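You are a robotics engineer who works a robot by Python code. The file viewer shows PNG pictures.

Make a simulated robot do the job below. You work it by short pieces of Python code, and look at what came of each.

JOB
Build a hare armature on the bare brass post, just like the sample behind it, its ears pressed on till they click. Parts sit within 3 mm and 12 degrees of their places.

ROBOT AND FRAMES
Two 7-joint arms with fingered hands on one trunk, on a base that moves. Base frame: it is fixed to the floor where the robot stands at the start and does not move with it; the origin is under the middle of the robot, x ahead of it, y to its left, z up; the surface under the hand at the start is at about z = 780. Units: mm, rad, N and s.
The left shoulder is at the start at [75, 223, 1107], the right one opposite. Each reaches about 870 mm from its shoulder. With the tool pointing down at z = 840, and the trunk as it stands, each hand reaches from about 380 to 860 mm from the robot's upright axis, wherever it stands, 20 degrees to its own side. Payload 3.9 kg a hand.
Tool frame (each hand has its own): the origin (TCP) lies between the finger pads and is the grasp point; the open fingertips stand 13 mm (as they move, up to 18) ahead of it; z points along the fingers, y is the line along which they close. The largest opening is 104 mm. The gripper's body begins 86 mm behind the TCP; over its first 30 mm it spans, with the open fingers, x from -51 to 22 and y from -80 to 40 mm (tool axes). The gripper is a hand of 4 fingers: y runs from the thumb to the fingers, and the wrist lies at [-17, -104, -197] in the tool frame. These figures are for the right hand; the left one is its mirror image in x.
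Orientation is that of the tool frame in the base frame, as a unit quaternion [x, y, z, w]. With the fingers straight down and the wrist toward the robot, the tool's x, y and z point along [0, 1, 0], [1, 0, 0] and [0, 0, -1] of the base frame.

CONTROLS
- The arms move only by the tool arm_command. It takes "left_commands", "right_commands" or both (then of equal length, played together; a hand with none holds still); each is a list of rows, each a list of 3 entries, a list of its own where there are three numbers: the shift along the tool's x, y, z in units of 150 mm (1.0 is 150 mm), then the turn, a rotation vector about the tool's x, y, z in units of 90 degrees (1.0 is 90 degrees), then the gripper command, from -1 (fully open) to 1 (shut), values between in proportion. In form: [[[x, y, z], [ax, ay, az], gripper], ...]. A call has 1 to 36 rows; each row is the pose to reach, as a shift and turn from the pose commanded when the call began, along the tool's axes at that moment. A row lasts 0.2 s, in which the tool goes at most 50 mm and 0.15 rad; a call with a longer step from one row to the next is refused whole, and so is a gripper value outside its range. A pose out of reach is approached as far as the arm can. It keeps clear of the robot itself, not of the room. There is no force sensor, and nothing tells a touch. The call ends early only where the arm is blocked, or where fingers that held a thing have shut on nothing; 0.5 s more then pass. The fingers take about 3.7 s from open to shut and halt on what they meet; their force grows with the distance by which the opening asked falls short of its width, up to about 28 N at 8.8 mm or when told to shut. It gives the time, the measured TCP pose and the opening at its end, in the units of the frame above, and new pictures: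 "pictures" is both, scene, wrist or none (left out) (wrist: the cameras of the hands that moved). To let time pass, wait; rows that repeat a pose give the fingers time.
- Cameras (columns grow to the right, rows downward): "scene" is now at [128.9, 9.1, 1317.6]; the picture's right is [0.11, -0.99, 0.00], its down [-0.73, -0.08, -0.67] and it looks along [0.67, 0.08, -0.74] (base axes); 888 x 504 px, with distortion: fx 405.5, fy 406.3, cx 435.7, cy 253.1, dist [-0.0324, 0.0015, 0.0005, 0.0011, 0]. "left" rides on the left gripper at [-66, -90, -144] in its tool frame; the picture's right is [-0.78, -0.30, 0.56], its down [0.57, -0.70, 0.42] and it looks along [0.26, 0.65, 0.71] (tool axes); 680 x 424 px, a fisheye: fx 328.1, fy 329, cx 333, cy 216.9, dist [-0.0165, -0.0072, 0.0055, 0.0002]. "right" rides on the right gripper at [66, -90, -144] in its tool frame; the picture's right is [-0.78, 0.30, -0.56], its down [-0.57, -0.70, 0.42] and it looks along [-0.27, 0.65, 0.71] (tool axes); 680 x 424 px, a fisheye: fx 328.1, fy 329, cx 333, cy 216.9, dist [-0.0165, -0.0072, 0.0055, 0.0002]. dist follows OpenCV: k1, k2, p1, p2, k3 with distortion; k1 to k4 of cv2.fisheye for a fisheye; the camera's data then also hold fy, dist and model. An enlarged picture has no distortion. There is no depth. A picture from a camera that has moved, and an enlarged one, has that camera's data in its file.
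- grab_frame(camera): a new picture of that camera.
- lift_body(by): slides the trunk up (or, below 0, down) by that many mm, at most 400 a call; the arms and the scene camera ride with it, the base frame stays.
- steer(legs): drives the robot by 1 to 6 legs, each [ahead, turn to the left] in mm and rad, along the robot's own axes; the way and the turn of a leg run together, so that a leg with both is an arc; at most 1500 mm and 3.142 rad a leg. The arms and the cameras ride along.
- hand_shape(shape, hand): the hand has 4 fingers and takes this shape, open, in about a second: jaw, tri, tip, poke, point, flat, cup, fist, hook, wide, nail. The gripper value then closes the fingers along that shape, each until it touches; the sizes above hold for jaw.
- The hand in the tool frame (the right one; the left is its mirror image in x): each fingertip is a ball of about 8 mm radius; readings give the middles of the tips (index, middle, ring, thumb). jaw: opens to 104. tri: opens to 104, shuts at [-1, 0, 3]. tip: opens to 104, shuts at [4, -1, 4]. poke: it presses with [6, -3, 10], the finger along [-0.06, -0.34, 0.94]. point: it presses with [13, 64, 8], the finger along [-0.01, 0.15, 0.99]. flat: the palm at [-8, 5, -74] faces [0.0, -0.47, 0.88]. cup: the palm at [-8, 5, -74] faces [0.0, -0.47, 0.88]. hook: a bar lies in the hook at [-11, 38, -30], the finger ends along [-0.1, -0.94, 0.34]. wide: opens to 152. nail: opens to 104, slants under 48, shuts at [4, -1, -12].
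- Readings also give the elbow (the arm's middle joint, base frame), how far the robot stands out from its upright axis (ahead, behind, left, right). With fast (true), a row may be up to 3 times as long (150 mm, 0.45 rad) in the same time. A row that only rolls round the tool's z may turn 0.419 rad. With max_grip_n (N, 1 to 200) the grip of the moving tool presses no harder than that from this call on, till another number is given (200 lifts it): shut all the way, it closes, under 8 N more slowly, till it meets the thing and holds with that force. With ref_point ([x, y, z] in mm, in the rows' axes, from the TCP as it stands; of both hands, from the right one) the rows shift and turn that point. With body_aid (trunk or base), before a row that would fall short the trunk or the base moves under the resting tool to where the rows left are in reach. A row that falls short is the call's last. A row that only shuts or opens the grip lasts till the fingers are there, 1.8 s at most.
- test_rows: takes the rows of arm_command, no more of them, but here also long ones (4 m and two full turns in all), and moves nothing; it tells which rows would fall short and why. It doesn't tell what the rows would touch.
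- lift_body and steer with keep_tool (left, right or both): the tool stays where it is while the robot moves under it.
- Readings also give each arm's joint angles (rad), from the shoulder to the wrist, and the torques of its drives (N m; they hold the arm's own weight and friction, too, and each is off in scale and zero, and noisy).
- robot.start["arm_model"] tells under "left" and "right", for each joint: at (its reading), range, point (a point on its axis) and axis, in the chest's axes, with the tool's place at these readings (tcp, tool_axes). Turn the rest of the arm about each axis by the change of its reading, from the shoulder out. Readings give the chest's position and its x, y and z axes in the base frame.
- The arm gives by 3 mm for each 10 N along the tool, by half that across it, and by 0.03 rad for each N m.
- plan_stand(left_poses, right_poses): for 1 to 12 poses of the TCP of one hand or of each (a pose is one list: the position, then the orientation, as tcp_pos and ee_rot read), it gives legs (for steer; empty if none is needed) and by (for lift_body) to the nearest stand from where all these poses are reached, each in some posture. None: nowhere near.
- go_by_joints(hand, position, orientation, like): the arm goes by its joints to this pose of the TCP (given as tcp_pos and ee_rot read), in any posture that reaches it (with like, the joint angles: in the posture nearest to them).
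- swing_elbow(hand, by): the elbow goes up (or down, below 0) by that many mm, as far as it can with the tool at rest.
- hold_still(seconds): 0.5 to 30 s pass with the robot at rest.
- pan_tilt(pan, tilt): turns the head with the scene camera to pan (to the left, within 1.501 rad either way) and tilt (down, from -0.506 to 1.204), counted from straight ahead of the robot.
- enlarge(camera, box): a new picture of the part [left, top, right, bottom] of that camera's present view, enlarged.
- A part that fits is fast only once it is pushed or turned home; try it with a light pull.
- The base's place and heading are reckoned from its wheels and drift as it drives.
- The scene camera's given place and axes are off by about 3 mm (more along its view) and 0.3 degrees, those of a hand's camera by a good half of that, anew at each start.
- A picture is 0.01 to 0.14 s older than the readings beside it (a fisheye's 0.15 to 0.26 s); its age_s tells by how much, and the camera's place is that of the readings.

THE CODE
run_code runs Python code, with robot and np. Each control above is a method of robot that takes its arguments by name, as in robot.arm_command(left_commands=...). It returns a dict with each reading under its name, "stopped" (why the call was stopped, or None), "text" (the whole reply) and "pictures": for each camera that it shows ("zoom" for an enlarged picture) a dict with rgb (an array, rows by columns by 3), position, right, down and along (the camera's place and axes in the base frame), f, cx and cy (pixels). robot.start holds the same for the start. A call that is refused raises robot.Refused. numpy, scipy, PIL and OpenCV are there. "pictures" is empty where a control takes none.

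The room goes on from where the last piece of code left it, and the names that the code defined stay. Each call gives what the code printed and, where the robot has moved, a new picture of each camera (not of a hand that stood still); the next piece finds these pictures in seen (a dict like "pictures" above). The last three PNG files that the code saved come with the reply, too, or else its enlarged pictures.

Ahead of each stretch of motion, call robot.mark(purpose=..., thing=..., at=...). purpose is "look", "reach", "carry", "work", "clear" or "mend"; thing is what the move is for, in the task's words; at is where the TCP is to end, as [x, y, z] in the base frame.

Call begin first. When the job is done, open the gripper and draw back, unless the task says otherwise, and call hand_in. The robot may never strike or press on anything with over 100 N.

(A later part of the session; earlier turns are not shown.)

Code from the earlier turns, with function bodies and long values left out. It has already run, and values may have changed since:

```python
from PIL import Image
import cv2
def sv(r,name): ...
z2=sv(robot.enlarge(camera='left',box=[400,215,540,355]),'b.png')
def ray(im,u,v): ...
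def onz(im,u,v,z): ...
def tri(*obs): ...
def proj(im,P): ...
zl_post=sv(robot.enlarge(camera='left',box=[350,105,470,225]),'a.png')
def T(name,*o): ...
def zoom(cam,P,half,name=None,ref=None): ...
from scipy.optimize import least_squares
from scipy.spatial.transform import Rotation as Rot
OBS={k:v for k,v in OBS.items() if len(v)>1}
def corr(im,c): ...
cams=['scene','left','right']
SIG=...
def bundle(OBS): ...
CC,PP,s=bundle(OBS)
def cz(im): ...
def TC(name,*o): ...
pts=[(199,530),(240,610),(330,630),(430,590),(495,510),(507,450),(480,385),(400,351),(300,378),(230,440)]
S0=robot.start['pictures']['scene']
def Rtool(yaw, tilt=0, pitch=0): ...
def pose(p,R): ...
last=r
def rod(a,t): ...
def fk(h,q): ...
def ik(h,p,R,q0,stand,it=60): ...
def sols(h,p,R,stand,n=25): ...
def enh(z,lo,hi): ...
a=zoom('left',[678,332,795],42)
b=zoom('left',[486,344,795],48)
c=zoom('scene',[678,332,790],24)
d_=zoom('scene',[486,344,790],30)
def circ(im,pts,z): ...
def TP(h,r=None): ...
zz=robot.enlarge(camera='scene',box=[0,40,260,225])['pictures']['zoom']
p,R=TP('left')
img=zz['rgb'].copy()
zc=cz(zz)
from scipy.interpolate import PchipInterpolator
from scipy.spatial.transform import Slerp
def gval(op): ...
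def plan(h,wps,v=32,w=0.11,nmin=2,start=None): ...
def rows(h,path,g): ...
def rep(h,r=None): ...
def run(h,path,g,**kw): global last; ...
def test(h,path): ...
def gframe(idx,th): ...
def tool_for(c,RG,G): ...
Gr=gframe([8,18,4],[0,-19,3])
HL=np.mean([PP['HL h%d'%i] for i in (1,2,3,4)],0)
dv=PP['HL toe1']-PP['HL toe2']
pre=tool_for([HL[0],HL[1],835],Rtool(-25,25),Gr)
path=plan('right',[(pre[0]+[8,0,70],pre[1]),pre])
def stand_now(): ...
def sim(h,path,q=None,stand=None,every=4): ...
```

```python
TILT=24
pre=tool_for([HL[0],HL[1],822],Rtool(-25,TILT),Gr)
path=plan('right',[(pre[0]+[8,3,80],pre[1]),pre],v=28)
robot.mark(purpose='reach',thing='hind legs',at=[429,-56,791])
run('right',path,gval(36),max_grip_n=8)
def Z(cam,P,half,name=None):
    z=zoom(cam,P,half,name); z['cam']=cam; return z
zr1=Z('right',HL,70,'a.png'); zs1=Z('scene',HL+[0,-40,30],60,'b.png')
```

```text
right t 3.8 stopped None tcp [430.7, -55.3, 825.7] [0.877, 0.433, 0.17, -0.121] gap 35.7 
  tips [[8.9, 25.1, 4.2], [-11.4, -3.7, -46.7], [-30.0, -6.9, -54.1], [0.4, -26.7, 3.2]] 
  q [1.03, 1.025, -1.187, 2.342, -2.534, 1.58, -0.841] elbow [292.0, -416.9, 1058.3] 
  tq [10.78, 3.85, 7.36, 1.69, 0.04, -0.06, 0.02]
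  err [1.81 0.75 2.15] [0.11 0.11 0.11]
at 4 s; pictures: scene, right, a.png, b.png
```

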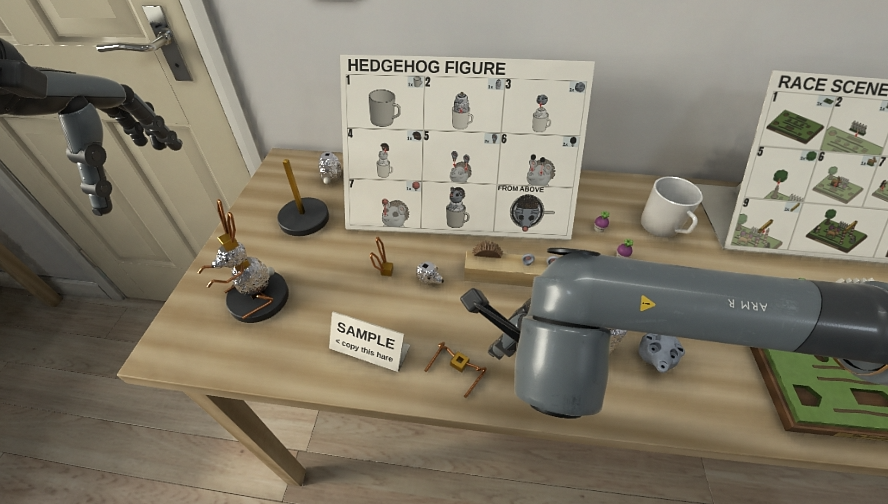

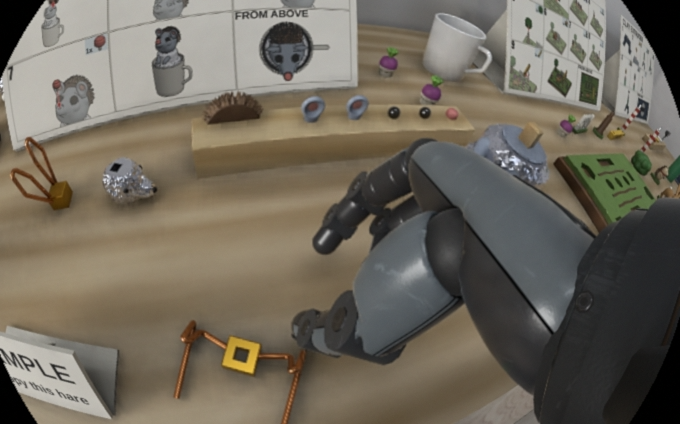

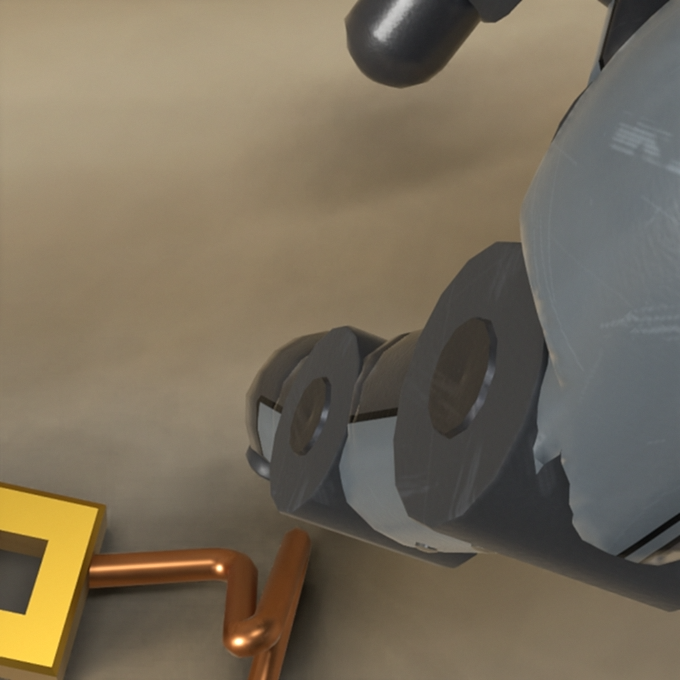

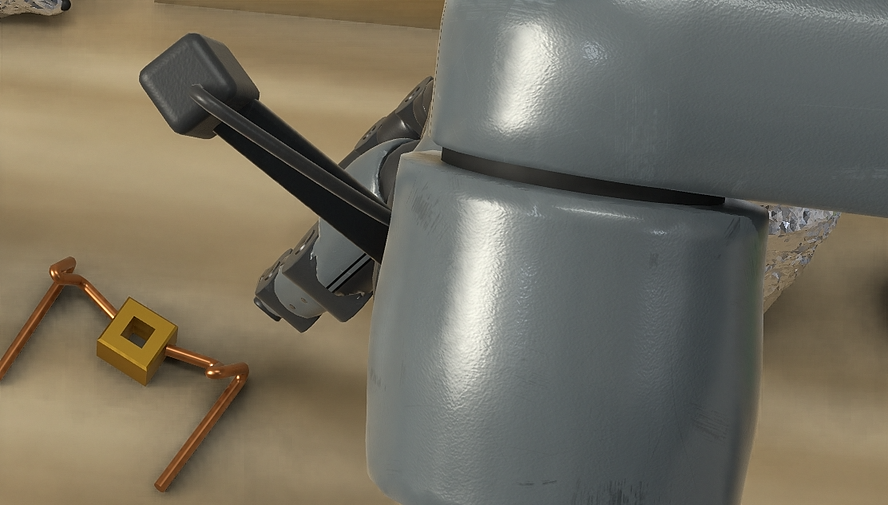

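```python
S1=robot.grab_frame(camera='scene')['pictures']['scene'];S1['cam']='scene'
df=np.abs(cv2.GaussianBlur(S1['rgb'],(0,0),1).astype(int)-cv2.GaussianBlur(S0['rgb'],(0,0),1)).max(2)
Image.fromarray(np.clip(df*4,0,255).astype(np.uint8)).save('c.png')
HL2=onz(cz(S1),461,360,791.4);print(HL2,S1['position'],S1['along'])
zr1=Z('right',HL2+[-8,4,0],78,'a.png'); zs1=Z('scene',HL2+[-10,4,0],34,'b.png')
```

```text
[407.12   6.46 791.4 ] [ 128.7    8.9 1317.6] [ 0.67  0.08 -0.74]
at 4 s; pictures: c.png, a.png, b.png
```

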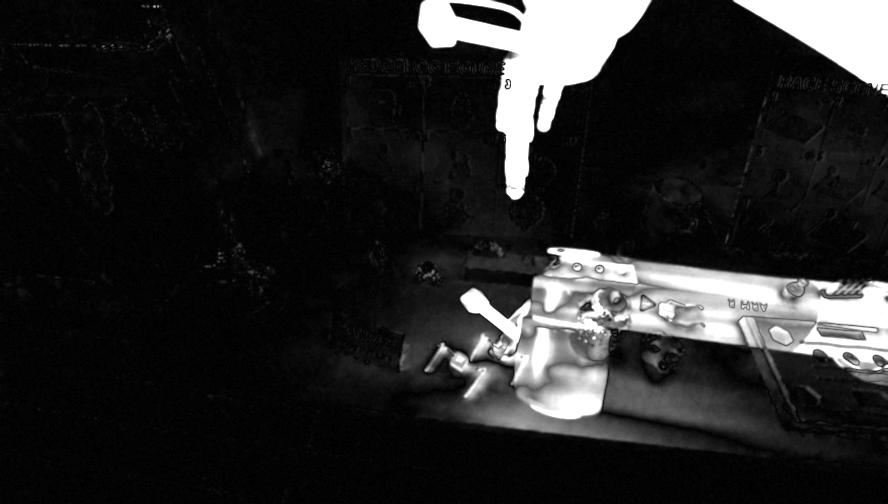

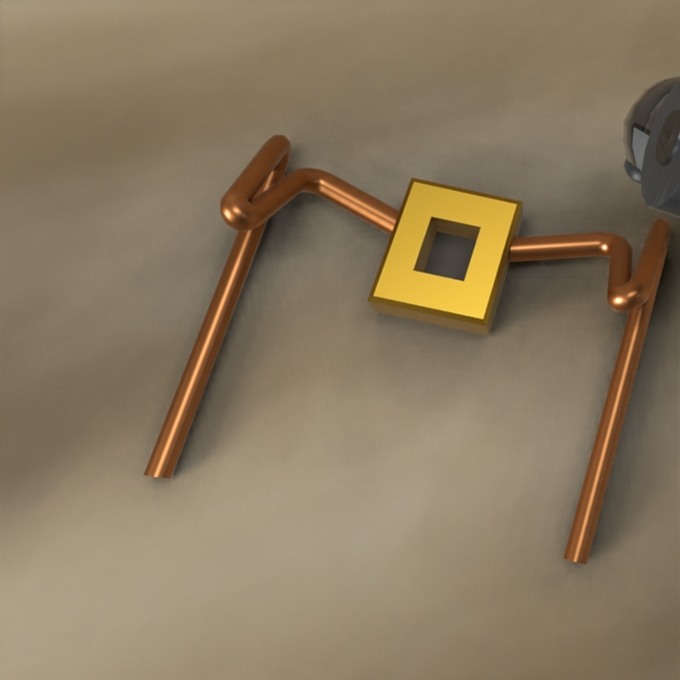

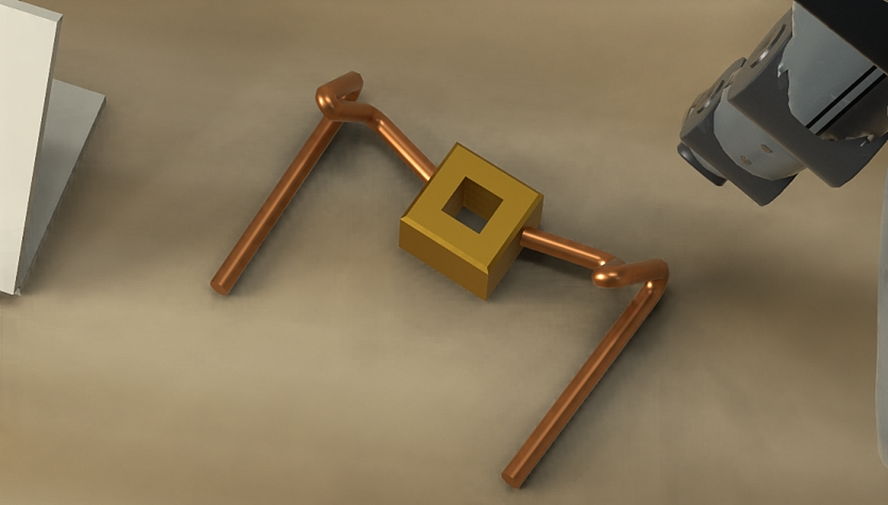

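```python
zr1h=Z('right',[556,70,797],44,'a.png'); zr1e=Z('right',[565,150,810],48,'b.png')
OBS.update({'HL2 h1':[(zs1,466,176.5),(zr1,431,216.5)],'HL2 h2':[(zs1,504,199),(zr1,480.5,226.5)],'HL2 h3':[(zs1,479,234),(zr1,464,281)],'HL2 h4':[(zs1,441,210),(zr1,413,270.5)],
'HL2 toe1':[(zs1,219,288),(zr1,158,476)],'HL2 toe2':[(zs1,511,480),(zr1,575,560)],'HL2 bot':[(zs1,486,300),(zr1,489,335)]})
CC,PP,s=bundle(OBS); print(s.x[:18],np.std(s.fun[18:])*.3)
for k,v in PP.items():
    if k[:3] in('HL2','pos'): print(k,v)
```

```text
[ 0.52  0.89 -1.37 -1.66  1.12 -0.27  2.6   2.04 -0.96 -1.02  1.83 -0.8   0.19  5.05 -0.07 -1.73  2.97 -0.8 ] 0.14995104486906533
post nl [673.65 333.29 906.41]
post nr [673.52 325.29 906.35]
post fr [681.76 324.96 906.25]
HL2 h1 [411.13   2.34 778.37]
HL2 h2 [406.9   -5.68 778.75]
HL2 h3 [398.58  -1.34 779.31]
HL2 h4 [402.73   6.63 779.54]
HL2 toe1 [384.95  48.7  772.78]
HL2 toe2 [353.14 -11.16 772.5 ]
HL2 bot [390.16  -3.89 768.71]
at 4 s; pictures: a.png, b.png
```

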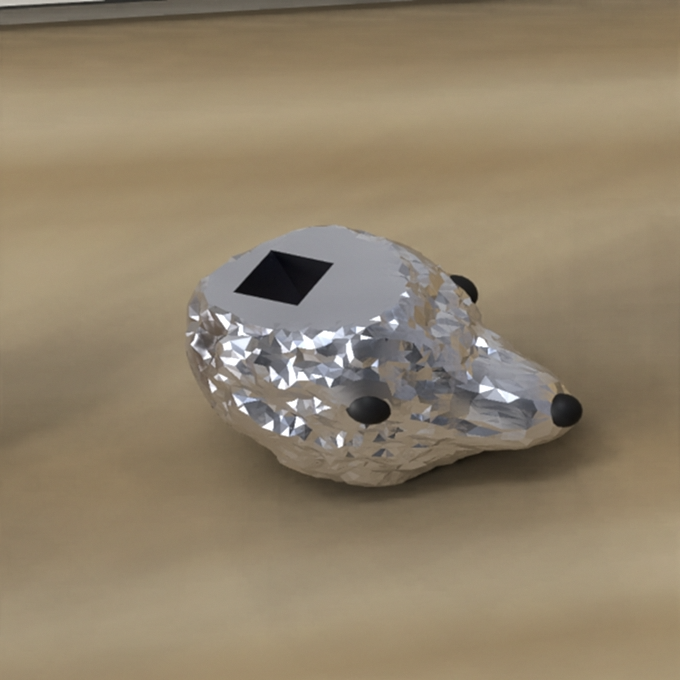

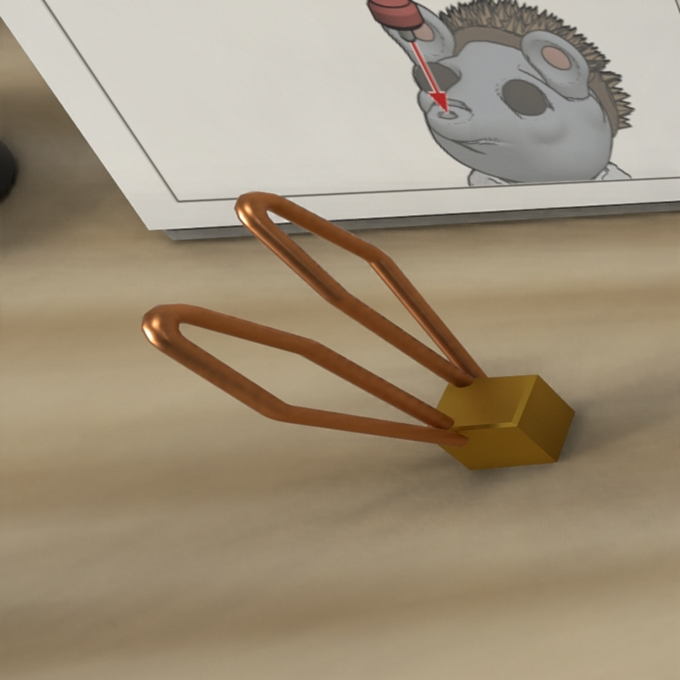

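```python
O2={k:OBS.pop(k) for k in list(OBS) if k.startswith('HL2')}
CC,PP,s=bundle(OBS)
for k,v in O2.items(): TC(k,*v); print('    ',onz(cz(v[0][0]),*v[0][1:],791.4),onz(cz(v[1][0]),*v[1][1:],791.4))
for k,uv in {'H h1':(272,250),'H h2':(334,263),'H h3':(298,305),'H h4':(234,292),'H nose':(566,410)}.items():
    o,d=ray(cz(zr1h),*uv); e=(np.eye(3)-np.outer(d,d))@(o-PP[k]); print(k,proj(cz(zr1h),PP[k]),uv,e)
print(zr1['age_s'],zr1['position'],zr1h['position'])
zr1b=Z('right',HL2+[-8,4,0],78,'a.png'); zs1b=Z('scene',HL2+[-10,4,0],34,'b.png')
print(zr1b['position'],zr1b['age_s']); print(robot.grab_frame(camera='right')['text'])
```

```text
HL2 h1 [419.22   6.19 778.91] [3.56, 3.56]
     [413.24   9.71 791.4 ] [415.62   2.09 791.4 ]
HL2 h2 [413.95  -1.87 782.03] [3.81, 3.81]
     [409.31   2.08 791.4 ] [411.62  -5.73 791.4 ]
HL2 h3 [405.88   2.44 781.89] [3.86, 3.86]
     [401.48   6.34 791.4 ] [403.76  -1.65 791.4 ]
HL2 h4 [410.83  10.49 779.82] [3.62, 3.62]
     [405.64  13.96 791.4 ] [407.81   6.15 791.4 ]
HL2 toe1 [393.92  53.49 769.45] [2.96, 2.96]
     [384.97  54.29 791.4 ] [390.2   44.92 791.4 ]
HL2 toe2 [360.1   -7.35 777.47] [4.18, 4.18]
     [354.18  -2.83 791.4 ] [360.64 -11.22 791.4 ]
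HL2 bot [397.24  -0.06 772.24] [3.92, 3.92]
     [388.21   4.07 791.4 ] [394.44  -4.23 791.4 ]
H h1 [[275.5  253.95]] (272, 250) [0.33 0.26 0.49]
H h2 [[334.91 266.88]] (334, 263) [ 0.37 -0.01  0.4 ]
H h3 [[302.02 309.39]] (298, 305) [0.38 0.3  0.54]
H h4 [[240.02 297.03]] (234, 292) [0.4  0.47 0.66]
H nose [[566.07 411.66]] (566, 410) [ 0.19 -0.04  0.16]
0.221 [369.1  -6.8 989. ] [369.1  -6.8 989. ]
[369.1  -6.8 989. ] 0.221
taken
at 4 s; pictures: a.png, b.png
```

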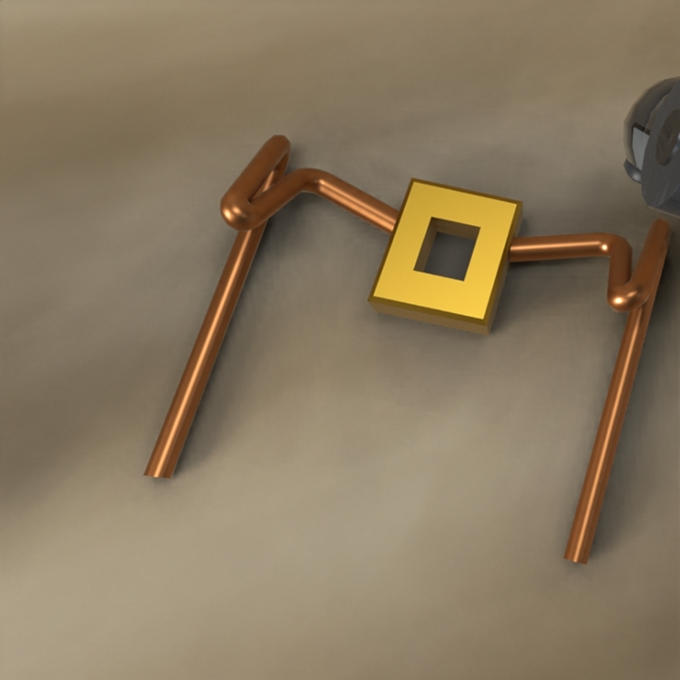

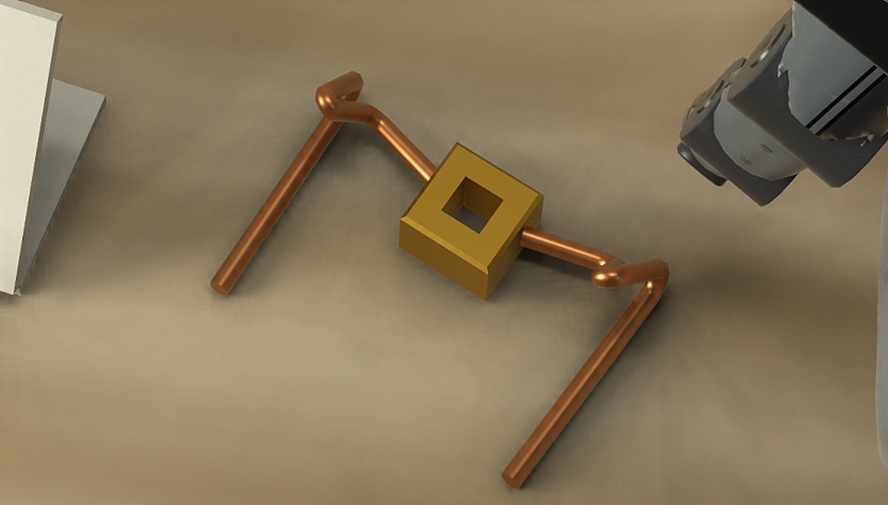

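```python
last=robot.hold_still(seconds=0.8); rep('right')
zr1=Z('right',HL2+[-8,6,0],78,'a.png'); zs1=Z('scene',HL2+[-10,4,0],34,'b.png'); zr1h=Z('right',[556,70,797],44,'c.png'); zr1e=Z('right',[565,150,810],48)
```

```text
right t 4.7 stopped None tcp [431.0, -55.3, 826.1] [0.877, 0.433, 0.172, -0.12] gap 35.7 
  tips [[8.9, 25.1, 4.2], [-11.4, -3.7, -46.7], [-30.0, -6.9, -54.1], [0.4, -26.7, 3.2]] 
  q [1.03, 1.025, -1.185, 2.342, -2.532, 1.58, -0.843] elbow [292.0, -416.9, 1058.3] 
  tq [10.87, 3.27, 6.98, 1.65, -0.06, -0.01, 0.06]
at 5 s; pictures: scene, a.png, b.png, c.png
```

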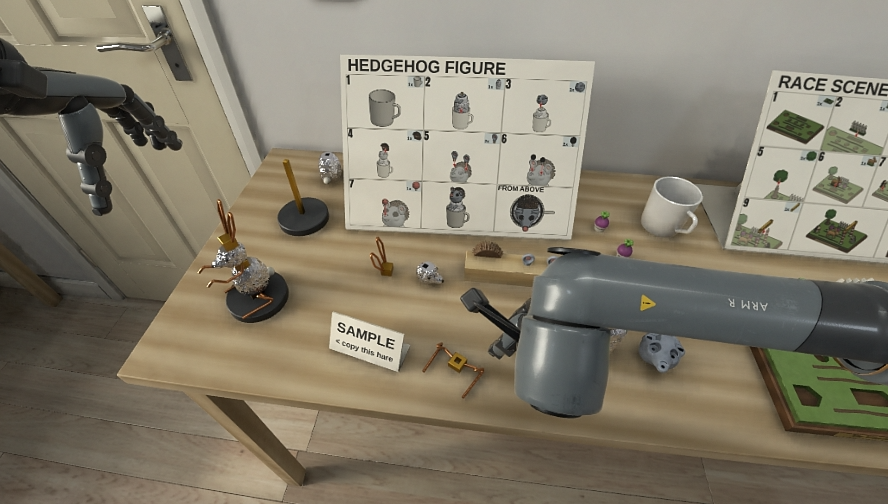

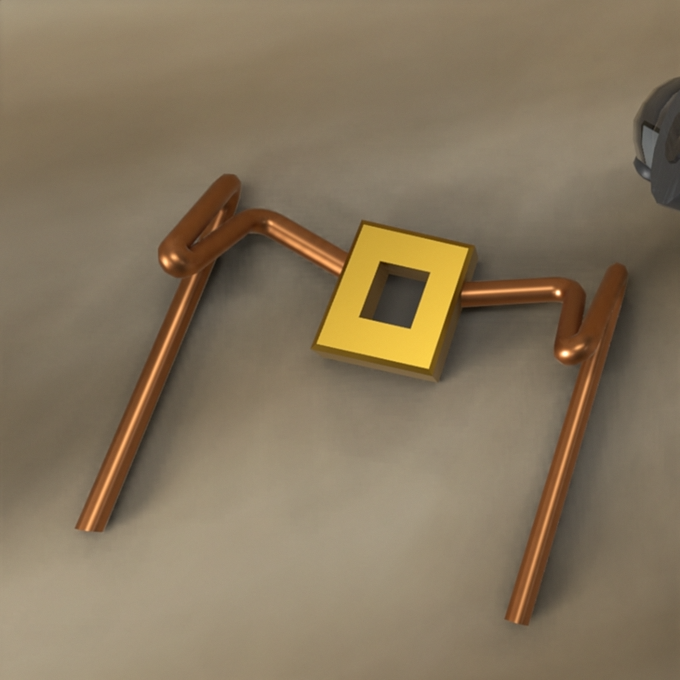

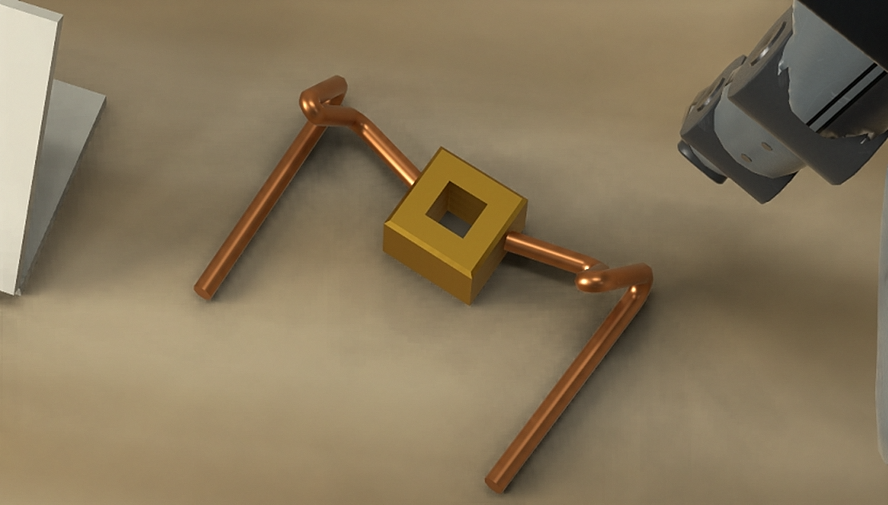

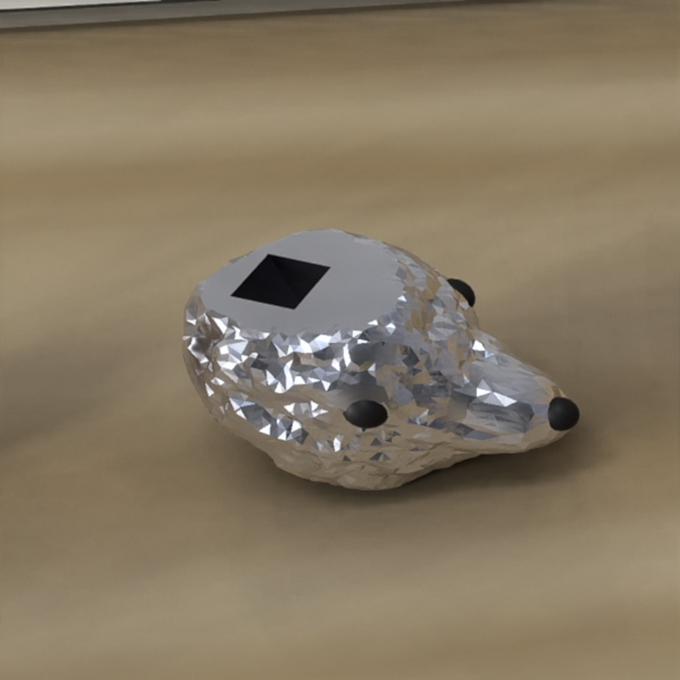

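```python
O2={'HL2 h1':[(zs1,450,180.5),(zr1,380,261)],'HL2 h2':[(zs1,488,203.5),(zr1,430,272)],'HL2 h3':[(zs1,463,238),(zr1,411,328)],'HL2 h4':[(zs1,425,214.5),(zr1,359,317)],
'HL2 toe1':[(zs1,203,293),(zr1,90,529)],'HL2 toe2':[(zs1,495,485),(zr1,517,622)],'HL2 bot':[(zs1,470,305),(zr1,439,381)]}
for k,v in O2.items(): TC(k,*v)
OBS.update(O2)
for k,uv in {'H h1':(268.5,253.5),'H h2':(331,267),'H h3':(294.5,309),'H h4':(230.5,296),'H nose':(563,414)}.items(): OBS[k].append((zr1h,*uv))
CC,PP,s=bundle(OBS); print(s.x[:18],np.std(s.fun[18:])*.3)
for k,v in PP.items(): print(k,v)
```

```text
HL2 h1 [410.52  12.89 794.61] [0.09, 0.09]
HL2 h2 [406.48   5.31 794.69] [0.11, 0.11]
HL2 h3 [399.04   9.44 794.21] [0.02, 0.02]
HL2 h4 [403.04  17.04 794.29] [0.05, 0.05]
HL2 toe1 [387.2   57.97 784.47] [0.13, 0.13]
HL2 toe2 [355.8    0.15 785.06] [0.2, 0.2]
HL2 bot [391.46   7.05 782.3 ] [0.02, 0.02]
[-0.92 -1.19  0.7  -0.65 -0.45  0.31  0.14  0.04 -0.71 -0.17  0.12 -0.48 -1.03  0.57  0.02  0.15  0.18  0.43] 0.12712380339886273
post nl [671.06 335.17 917.16]
post nr [670.98 327.36 917.03]
post fr [679.01 327.04 916.97]
body hole [812.97 315.73 837.96]
body tail [778.95 314.99 796.84]
HL h1 [435.6  -46.92 795.6 ]
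HL h2 [432.34 -54.86 794.96]
HL h3 [424.92 -51.39 794.39]
HL h4 [428.3  -43.37 795.09]
HL toe1 [410.07  -3.66 785.77]
HL toe2 [382.34 -63.2  785.27]
FL h1 [ 535.22 -303.46  795.54]
FL h2 [ 533.67 -312.18  795.14]
FL h3 [ 525.44 -310.42  794.84]
FL h4 [ 527.64 -302.47  794.35]
FL bot [ 522.94 -295.36  783.25]
FL toe1 [ 534.94 -361.92  793.53]
FL toe2 [ 502.11 -355.04  793.31]
H h1 [563.68  80.4  812.8 ]
H h2 [559.92  72.79 812.78]
H h3 [552.39  76.49 812.58]
H h4 [556.23  84.26 812.37]
H nose [543.24  48.42 795.37]
E far [582.28 160.45 843.21]
E near [546.84 162.03 843.77]
E bot [554.2  136.91 782.02]
table corner [906.39 490.86 780.67]
card corner [653.4  242.73 786.94]
HL2 h1 [410.49  14.64 796.4 ]
HL2 h2 [406.45   7.1  796.55]
HL2 h3 [399.08  11.2  796.01]
HL2 h4 [403.08  18.76 796.03]
HL2 toe1 [387.35  59.49 786.11]
HL2 toe2 [356.1    1.96 786.95]
HL2 bot [391.55   8.83 784.18]
at 5 s; pictures: none, as the robot has not moved
```

```python
def tipsW(h):
    p,R=TP(h); return np.array(last[h+'_fingertips'])@R.T+p
def sphere_outline(im,c,r,n=60):
    d=c-im['position'];D=np.linalg.norm(d);d=d/D;a=np.cross(d,[0.1,0.2,1]);a/=np.linalg.norm(a);b=np.cross(d,a)
    t=np.linspace(0,2*np.pi,n); rr=r*np.sqrt(1-(r/D)**2)
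    return proj(im,c-d*r*r/D+rr*(np.outer(np.cos(t),a)+np.outer(np.sin(t),b)))
def dots(img,uv,col):
    for u,v in uv: cv2.circle(img,(int(round(u*16)),int(round(v*16))),16,col,-1,cv2.LINE_AA,4)
tw=tipsW('right')
zt=Z('right',(tw[0]+tw[3])/2,66); img=zt['rgb'].copy()
for i in (0,3):
    dots(img,sphere_outline(zt,tw[i],8),(255,0,0)); dots(img,sphere_outline(cz(zt),tw[i],8),(0,255,0))
Image.fromarray(img).save('a.png')
twl=tipsW('left')
ztl=Z('left',twl[0],40); img=ztl['rgb'].copy()
dots(img,sphere_outline(ztl,twl[0],8),(255,0,0)); dots(img,sphere_outline(cz(ztl),twl[0],8),(0,255,0))
Image.fromarray(img).save('b.png')
zts=Z('scene',(twl[0]+twl[3])/2,50); img=zts['rgb'].copy()
for i in range(4):
    dots(img,sphere_outline(zts,twl[i],8,24),(255,0,0)); dots(img,sphere_outline(cz(zts),twl[i],8,24),(0,255,0))
Image.fromarray(img).save('c.png')
```

```text
at 5 s; pictures: a.png, b.png, c.png
```

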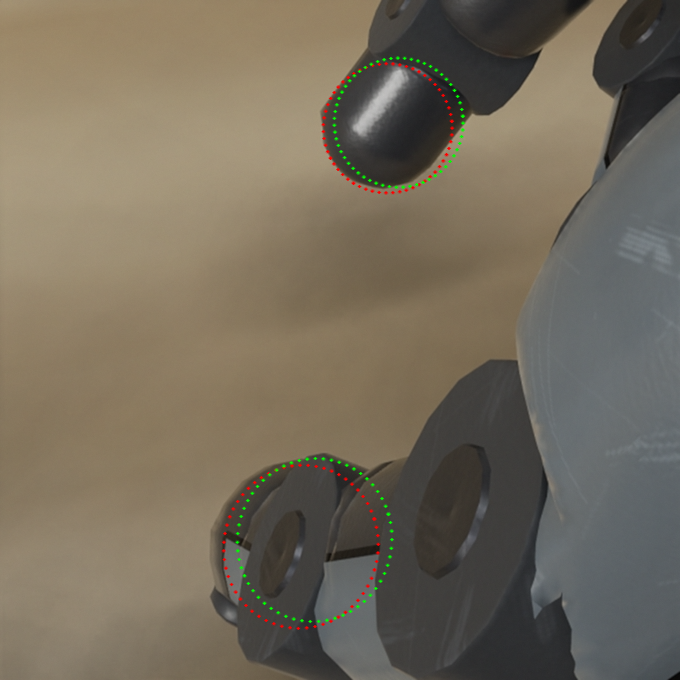

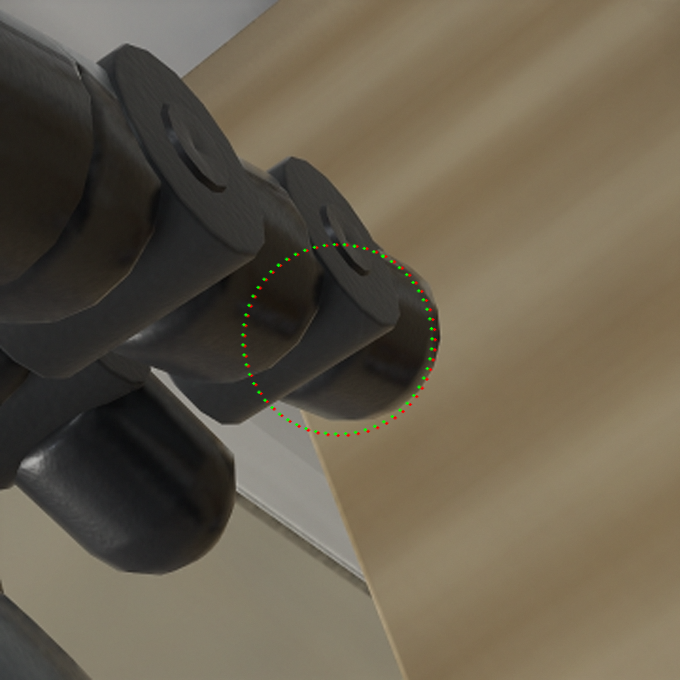

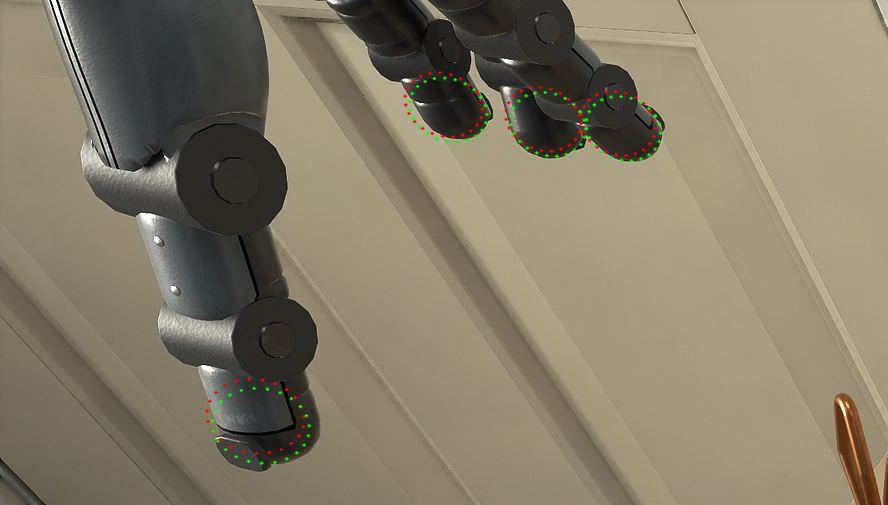

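```python
FIX=[(zt,tw[0],386,125),(ztl,twl[0],347,329),(zts,twl[0],623,128),(zts,twl[1],545,124),(zts,twl[3],266,423)]
def shot(im): return (im['cam'],)+tuple(np.round(im['position'],1))
SN=np.r_[[.3]*3,[np.radians(.07)]*3]
def bundle2(OBS,FIX,extra=None):
    names=list(OBS); P0=np.array([tri(*OBS[n])[0] for n in names])
    shots=sorted({shot(o[0]) for n in names for o in OBS[n]}); ns=len(shots); k0=18+6*ns
    ims={id(o[0]):o[0] for n in names for o in OBS[n]}
    def res(x):
        C={c:x[6*i:6*i+6]*SIG[c] for i,c in enumerate(cams)}; N={sh:x[18+6*i:24+6*i]*SN for i,sh in enumerate(shots)}
        P=x[k0:].reshape(-1,3); r=list(x[:k0]); ci={k:corr(im,C[im['cam']]+N[shot(im)]) for k,im in ims.items()}
        for n,p in zip(names,P):
            for im,u,v in OBS[n]:
                r+=list((proj(ci[id(im)],p)[0]-[u,v])*((p-im['position'])@im['along'])/im['f']/0.25)
        for im,p,u,v in FIX:
            r+=list((proj(corr(im,C[im['cam']]),p)[0]-[u,v])*((p-im['position'])@im['along'])/im['f']/(0.6 if im['cam']=='scene' else 0.3))
        if extra: r+=extra(dict(zip(names,P)))
        return np.array(r)
    s=least_squares(res,np.r_[np.zeros(k0),P0.ravel()])
    return {c:s.x[6*i:6*i+6]*SIG[c] for i,c in enumerate(cams)},dict(zip(names,s.x[k0:].reshape(-1,3))),s,k0
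def mz(P,k): return np.mean([P[k+' h%d'%i] for i in (1,2,3,4)],0)
def extra(P): return [(mz(P,'HL')[2]-mz(P,'HL2')[2])/.2,(mz(P,'HL')[2]-mz(P,'FL')[2])/.3,(P['E bot'][2]-P['FL bot'][2])/.6,(P['E bot'][2]-P['HL2 bot'][2])/.6,(P['table corner'][2]-P['E bot'][2])/1.5]
CC,PP,s,k0=bundle2(OBS,FIX,extra); print(s.x[:18],s.x[18:k0],np.std(s.fun[k0:]))
for k in('HL','HL2','FL','H'): print(k,mz(PP,k))
for k in PP:
    if ' h' not in k or 'hole' in k: print(k,PP[k])
cov=np.linalg.inv(s.jac.T@s.jac); print(np.sqrt(np.diag(cov))[-3:])
dv=PP['HL2 toe1']-PP['HL2 toe2']; print(np.degrees(np.arctan2(dv[1],dv[0]))-90,np.linalg.norm(dv))
Q=np.array([onz(cz(zr1),u,v,mz(PP,'HL2')[2]-.8) for u,v in [(361,220),(476.5,246),(433,375),(310,349)]]);print(Q,np.linalg.norm(Q-np.roll(Q,1,0),axis=1),Q.mean(0))
```

```text
[-0.73 -1.19  0.15 -0.77 -0.11  0.14 -0.5   0.58 -0.92 -0.05  0.42 -0.79 -0.16  0.36 -0.13  0.14  0.37 -0.1 ] [ 0.23 -0.39 -0.16  0.43  0.49 -0.34 -0.72 -0.16  1.13 -0.05  0.18 -0.11  0.07  0.66 -1.19 -0.23 -0.5   0.09 -0.25 -0.28 -0.01  0.19 -0.6  -0.08] 0.5316634620054118
HL [430.14 -50.54 794.49]
HL2 [405.01  11.85 794.54]
FL [ 531.03 -309.78  794.42]
H [558.26  77.64 812.27]
post nl [671.56 335.46 916.88]
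post nr [671.49 327.62 916.75]
post fr [679.55 327.3  916.69]
body hole [813.68 315.76 837.62]
body tail [779.52 314.95 796.42]
HL toe1 [409.8   -4.9  785.17]
HL toe2 [381.99 -64.71 784.69]
FL bot [ 523.57 -298.16  782.31]
FL toe1 [ 535.59 -364.95  792.88]
FL toe2 [ 502.58 -358.02  792.68]
H nose [543.39  47.45 795.03]
E far [582.55 159.99 842.83]
E near [547.01 161.57 843.36]
E bot [554.05 136.13 782.06]
table corner [905.83 490.28 781.08]
card corner [653.77 242.49 786.42]
HL2 toe1 [387.24  58.65 784.94]
HL2 toe2 [355.84   0.75 785.77]
HL2 bot [391.69   7.71 782.29]
[0.67 0.51 1.58]
-28.469698433697914 65.86998530339304
[[418.23  15.96 793.74]
 [408.59  -2.02 793.74]
 [391.24   7.61 793.74]
 [400.64  25.43 793.74]] [19.97 20.41 19.85 20.15] [404.68  11.74 793.74]
at 5 s; pictures: none, as the robot has not moved
```

```python
HL2=mz(PP,'HL2'); Gr=gframe([8.2,17.6,4.2],[0.4,-18.8,3.2]); Gr=(Gr[0]+Gr[1][:,1]*.7,Gr[1])
pre=tool_for([HL2[0],HL2[1],806],Rtool(-28.5,25),Gr)
path=plan('right',[(pre[0]+[3,-7,21],pre[1]),pre],v=18)
robot.mark(purpose='reach',thing='hind legs',at=[402,8,793])
run('right',path,gval(36))
zr2=Z('right',HL2,56,'a.png'); zs2=Z('scene',HL2+[0,0,5],30,'b.png'); zr2h=Z('right',[556,70,799],44,'c.png'); zr2e=Z('right',[565,150,812],50)
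```

```text
right t 6.4 stopped None tcp [400.0, 7.1, 805.9] [0.888, 0.406, 0.182, -0.118] gap 35.7 
  tips [[8.9, 25.1, 4.2], [-11.4, -3.7, -46.7], [-30.0, -6.9, -54.1], [0.4, -26.7, 3.2]] 
  q [1.265, 0.721, -1.44, 2.239, -2.512, 1.71, -0.51] elbow [356.7, -329.0, 1070.7] 
  tq [10.95, 2.71, 7.28, 1.94, 0.09, 0.11, 0.01]
  err [-1.42 -0.46 -1.61] [-0.09 -0.15  0.04]
at 6 s; pictures: scene, right, a.png, b.png, c.png
```

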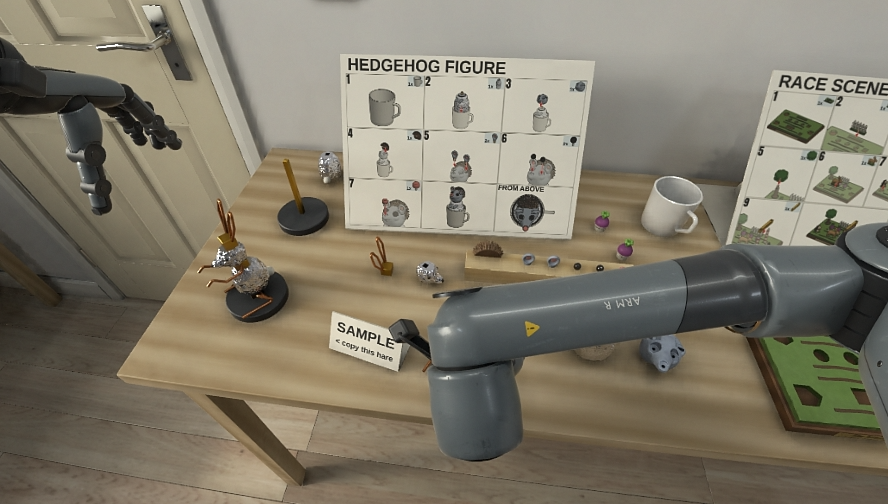

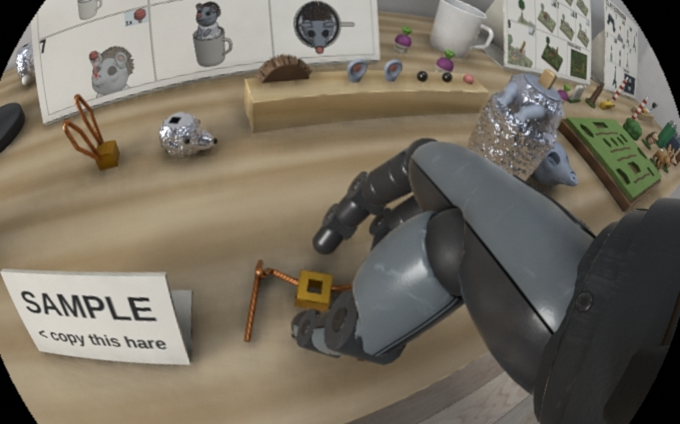

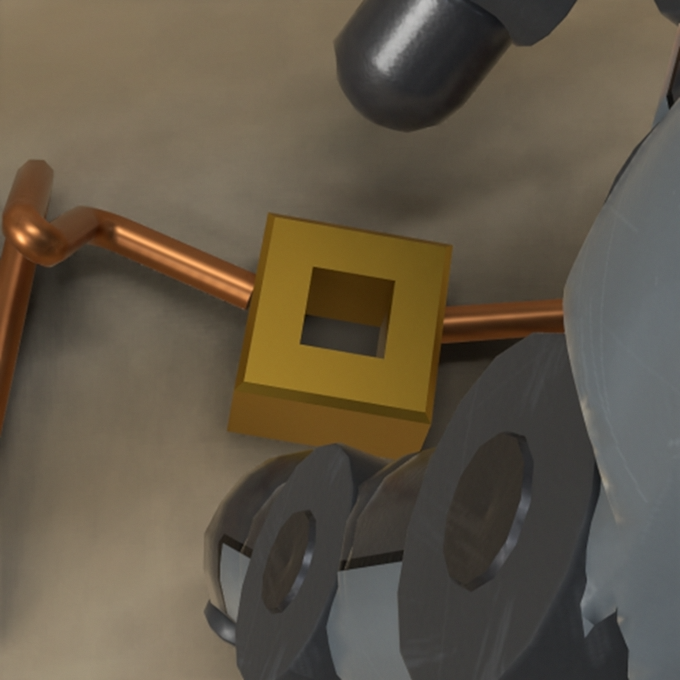

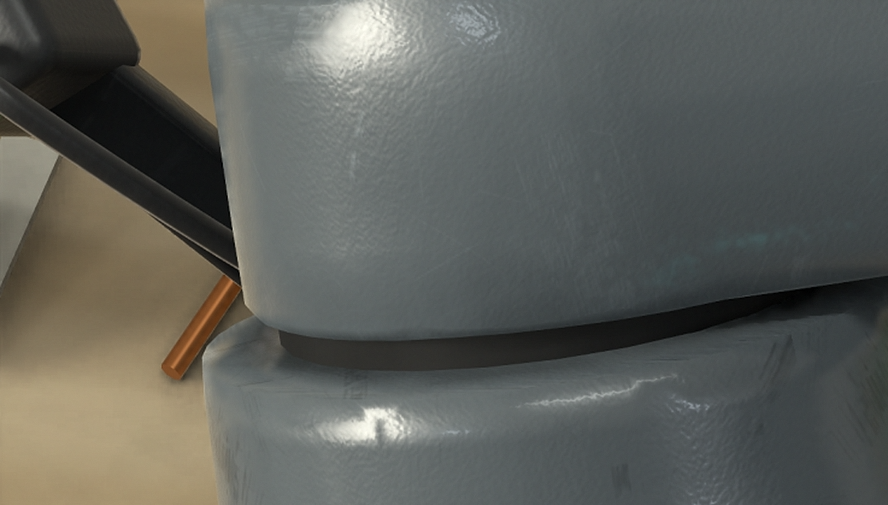

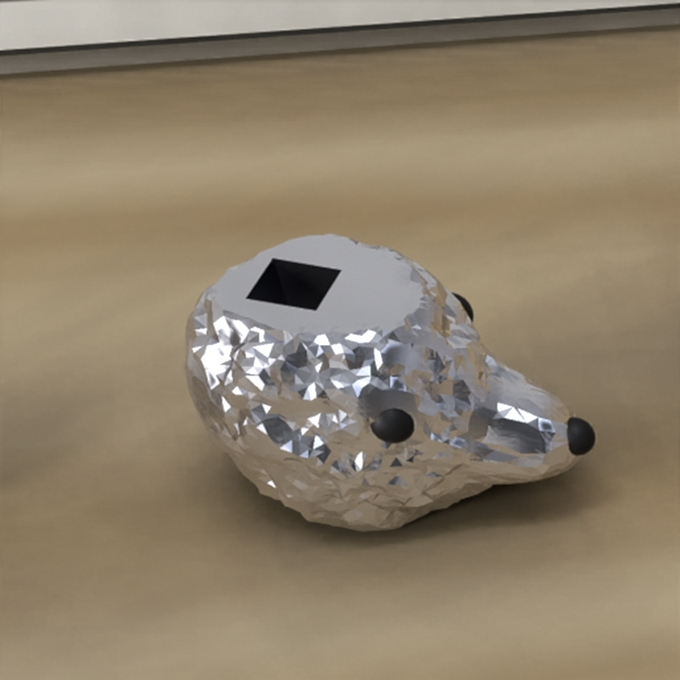

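```python
for k,uv in {'HL2 h1':(312.5,266.5),'HL2 h2':(395.5,280.5),'HL2 h3':(384,359),'HL2 h4':(300,344.5)}.items(): print(proj(cz(zr2),PP[k]),uv); OBS[k].append((zr2,*uv))
for k,uv in {'H h1':(273.5,258),'H h2':(342,270),'H h3':(316,310),'H h4':(246,298),'H nose':(580,436)}.items(): print(proj(cz(zr2h),PP[k]),uv); OBS[k].append((zr2h,*uv))
CC,PP,s,k0=bundle2(OBS,FIX,extra); print(s.x[:18],s.x[18:k0],np.std(s.fun[k0:]))
for k in('HL','HL2','FL','H'): print(k,mz(PP,k))
for zc_ in (792,793,794,795):
    Q=np.array([onz(cz(zr2),u,v,zc_-.8) for u,v in [(268.5,213),(452.5,245.5),(432,423),(235,389.5)]]);print(zc_,np.linalg.norm(Q-np.roll(Q,1,0),axis=1),Q.mean(0))
    Q=np.array([onz(cz(zr2),u,v,zc_) for u,v in [(312.5,266.5),(395.5,280.5),(384,359),(300,344.5)]]);print('   ',np.linalg.norm(Q-np.roll(Q,1,0),axis=1),Q.mean(0))
print(tipsW('right'))
```

```text
[[314.85 269.37]] (312.5, 266.5)
[[396.87 282.86]] (395.5, 280.5)
[[384.72 361.34]] (384, 359)
[[300.72 347.55]] (300, 344.5)
[[273.2  257.39]] (273.5, 258)
[[340.72 269.53]] (342, 270)
[[315.88 310.33]] (316, 310)
[[245.86 299.34]] (246, 298)
[[579.96 434.71]] (580, 436)
[-0.72 -1.14  0.15 -0.7  -0.12  0.14 -0.46  0.59 -0.9  -0.    0.3  -0.79 -0.17  0.42 -0.13  0.29  0.46 -0.05] [ 0.22 -0.43 -0.16  0.49  0.42 -0.35  0.2   0.28 -0.49  0.03 -0.05  0.   -0.86 -0.34  1.48  0.02  0.26 -0.11  0.06  0.6  -1.05 -0.27 -0.44  0.11 -0.24 -0.28
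 -0.01  0.23 -0.56 -0.07] 0.5149163841780366
HL [430.32 -50.6  794.35]
HL2 [405.19  11.82 794.4 ]
FL [ 531.23 -309.91  794.29]
H [558.5   77.62 812.11]
792 [19.99 20.13 19.99 20.22] [406.28  11.14 791.2 ]
    [8.79 8.88 8.86 8.75] [406.27  11.2  792.  ]
793 [19.88 20.02 19.88 20.11] [405.9  11.4 792.2]
    [8.74 8.84 8.81 8.7 ] [405.9   11.46 793.  ]
794 [19.77 19.9  19.76 20.  ] [405.53  11.66 793.2 ]
    [8.69 8.79 8.76 8.65] [405.52  11.72 794.  ]
795 [19.66 19.79 19.65 19.88] [405.16  11.92 794.2 ]
    [8.64 8.74 8.71 8.6 ] [405.15  11.98 795.  ]
[[425.5   -1.5  804.27]
 [379.67 -14.93 843.66]
 [364.31 -28.12 842.77]
 [380.58  25.67 804.82]]
at 6 s; pictures: none, as the robot has not moved
```

```python
gp=tool_for([405.6,11.6,790.7],Rtool(-28.5,25,1.5),Gr)
print('tips at goal',np.array([[8.2,17.6,4.2],[0.4,-18.8,3.2]])@gp[1].T+gp[0])
path=plan('right',[gp],v=7)
run('right',path,gval(28))
print(tipsW('right'))
zr3=Z('right',[405.6,11.6,793],56,'a.png')
```

```text
tips at goal [[421.44   3.23 790.27]
 [388.53  20.63 791.16]]
right t 7.5 stopped None tcp [400.8, 7.1, 793.1] [0.887, 0.408, 0.172, -0.129] gap 26.9 
  tips [[9.3, 19.7, 4.4], [-11.4, -3.7, -46.7], [-30.0, -6.9, -54.1], [1.1, -21.7, 3.1]] 
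  q [1.244, 0.73, -1.454, 2.217, -2.519, 1.658, -0.524] elbow [350.6, -334.1, 1063.4] 
  tq [11.84, 2.7, 6.97, 2.18, 0.02, 0.22, 0.06]
  err [-1.28 -0.16  0.86] [-0.11  0.14  0.02]
[[422.47   2.57 791.18]
 [381.69 -15.56 831.13]
 [366.45 -28.91 830.49]
 [385.41  22.74 792.66]]
at 7 s; pictures: scene, right, a.png
```

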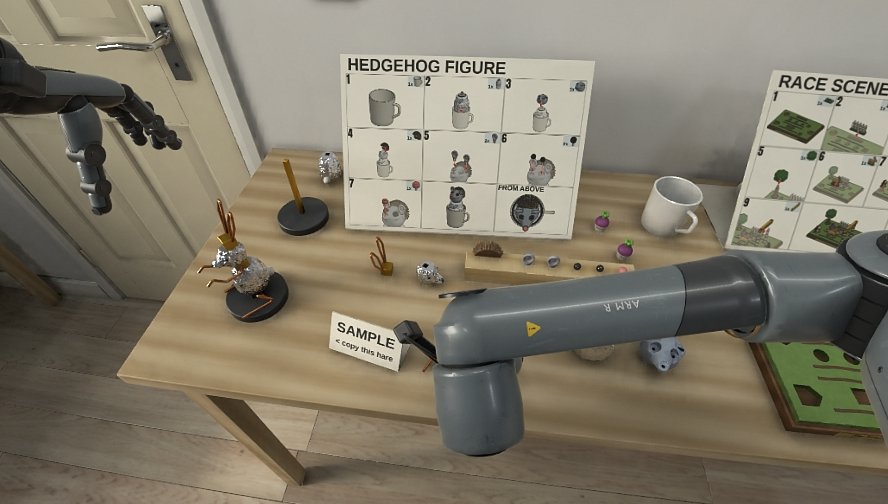

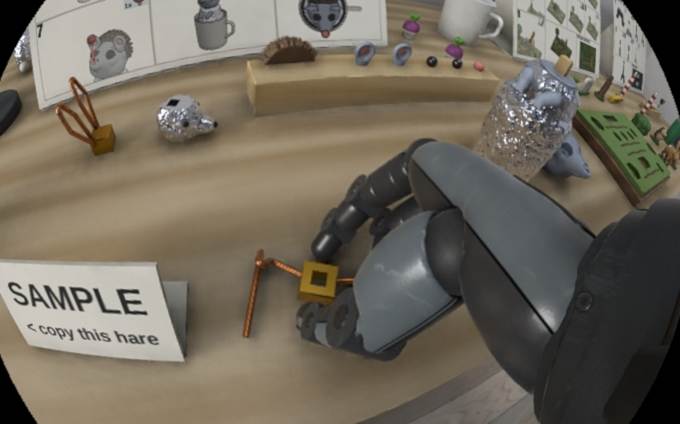

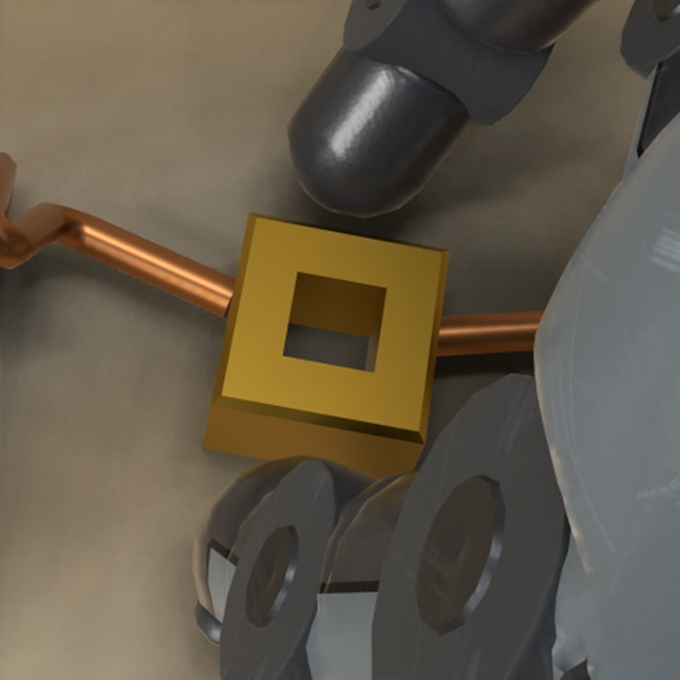

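```python
def pnp(obs,p0,R0,tiltsig=None,psig=None):
    """obs: [(im, model pts Nx3, uv Nx2)]; pose of the model in the base frame"""
    cs=[cz(o[0]) for o in obs]
    def res(x):
        R=Rot.from_rotvec(x[3:]).as_matrix()@R0; r=[]
        for c,(im,M,uv) in zip(cs,obs): r+=list((proj(c,np.array(M,float)@R.T+x[:3])-uv).ravel()/.7)
        if tiltsig: r+=list(np.degrees(x[3:5])/tiltsig)
        if psig is not None: r+=list((x[:3]-p0)/psig)
        return np.array(r)
    s=least_squares(res,np.r_[p0,0,0,0]); R=Rot.from_rotvec(s.x[3:]).as_matrix()@R0
    sd=np.sqrt(np.diag(np.linalg.pinv(s.jac.T@s.jac)))
    print('pos',s.x[:3],'yaw %.2f'%np.degrees(np.arctan2(R[1,0],R[0,0])),'axis lean deg',np.degrees(R[:2,2]),'rms %.2f'%np.std(s.fun),'sd',sd[:3],np.degrees(sd[3:]))
    return s.x[:3],R
Rz=lambda d:Rot.from_euler('z',d,degrees=True).as_matrix()
# part frame: x = facing, origin at the top of the hole; order back-right, back-left, front-left, front-right
sq=lambda a,z:[[-a,-a,z],[-a,a,z],[a,a,z],[a,-a,z]]
MB=sq(4.4,0)+sq(10,-.8)
pb,Rb=pnp([(zr3,MB+[[10,-10,-11.2]],[(297,271),(387,287.5),(374.5,373),(282.5,356),(249,212.5),(449,250),(423.5,443),(212,404),(204,448)])],np.array([405.6,11.6,793]),Rz(151.5))
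print((tipsW('right')[[0,3]]-pb)@Rb)
```

```text
pos [405.19  12.65 793.77] yaw 151.56 axis lean deg [ 1.19 -0.01] rms 0.99 sd [0.12 0.09 0.35] [0.36 0.37 0.16]
[[-20.04   0.62  -2.23]
 [ 22.17   0.53  -1.52]]
at 7 s; pictures: none, as the robot has not moved
```

```python
p,R=TP('right'); g=(p+[0.4,0.3,-1.3],R)
run('right',[g,g,g],[gval(28),1,1],max_grip_n=8)
print(tipsW('right'))
zr4=Z('right',[405.6,11.6,793],56,'a.png')
```

```text
right t 9.1 stopped None tcp [400.8, 7.3, 792.6] [0.887, 0.408, 0.171, -0.13] gap 13.3 
  tips [[8.6, 14.0, 3.7], [-10.9, -3.3, -52.9], [-29.5, -7.9, -61.1], [0.0, -17.5, 3.1]] 
  q [1.244, 0.73, -1.454, 2.217, -2.519, 1.656, -0.524] elbow [350.6, -334.1, 1063.4] 
  tq [10.6, 1.89, 6.06, 1.45, 0.21, 0.3, -0.02]
  err [-0.4 -0.1  0.8] [0.05 0.15 0.03]
[[417.52   5.65 791.49]
 [381.19 -17.61 836.45]
 [364.72 -30.38 836.69]
 [387.96  19.53 791.38]]
at 9 s; pictures: scene, right, a.png
```

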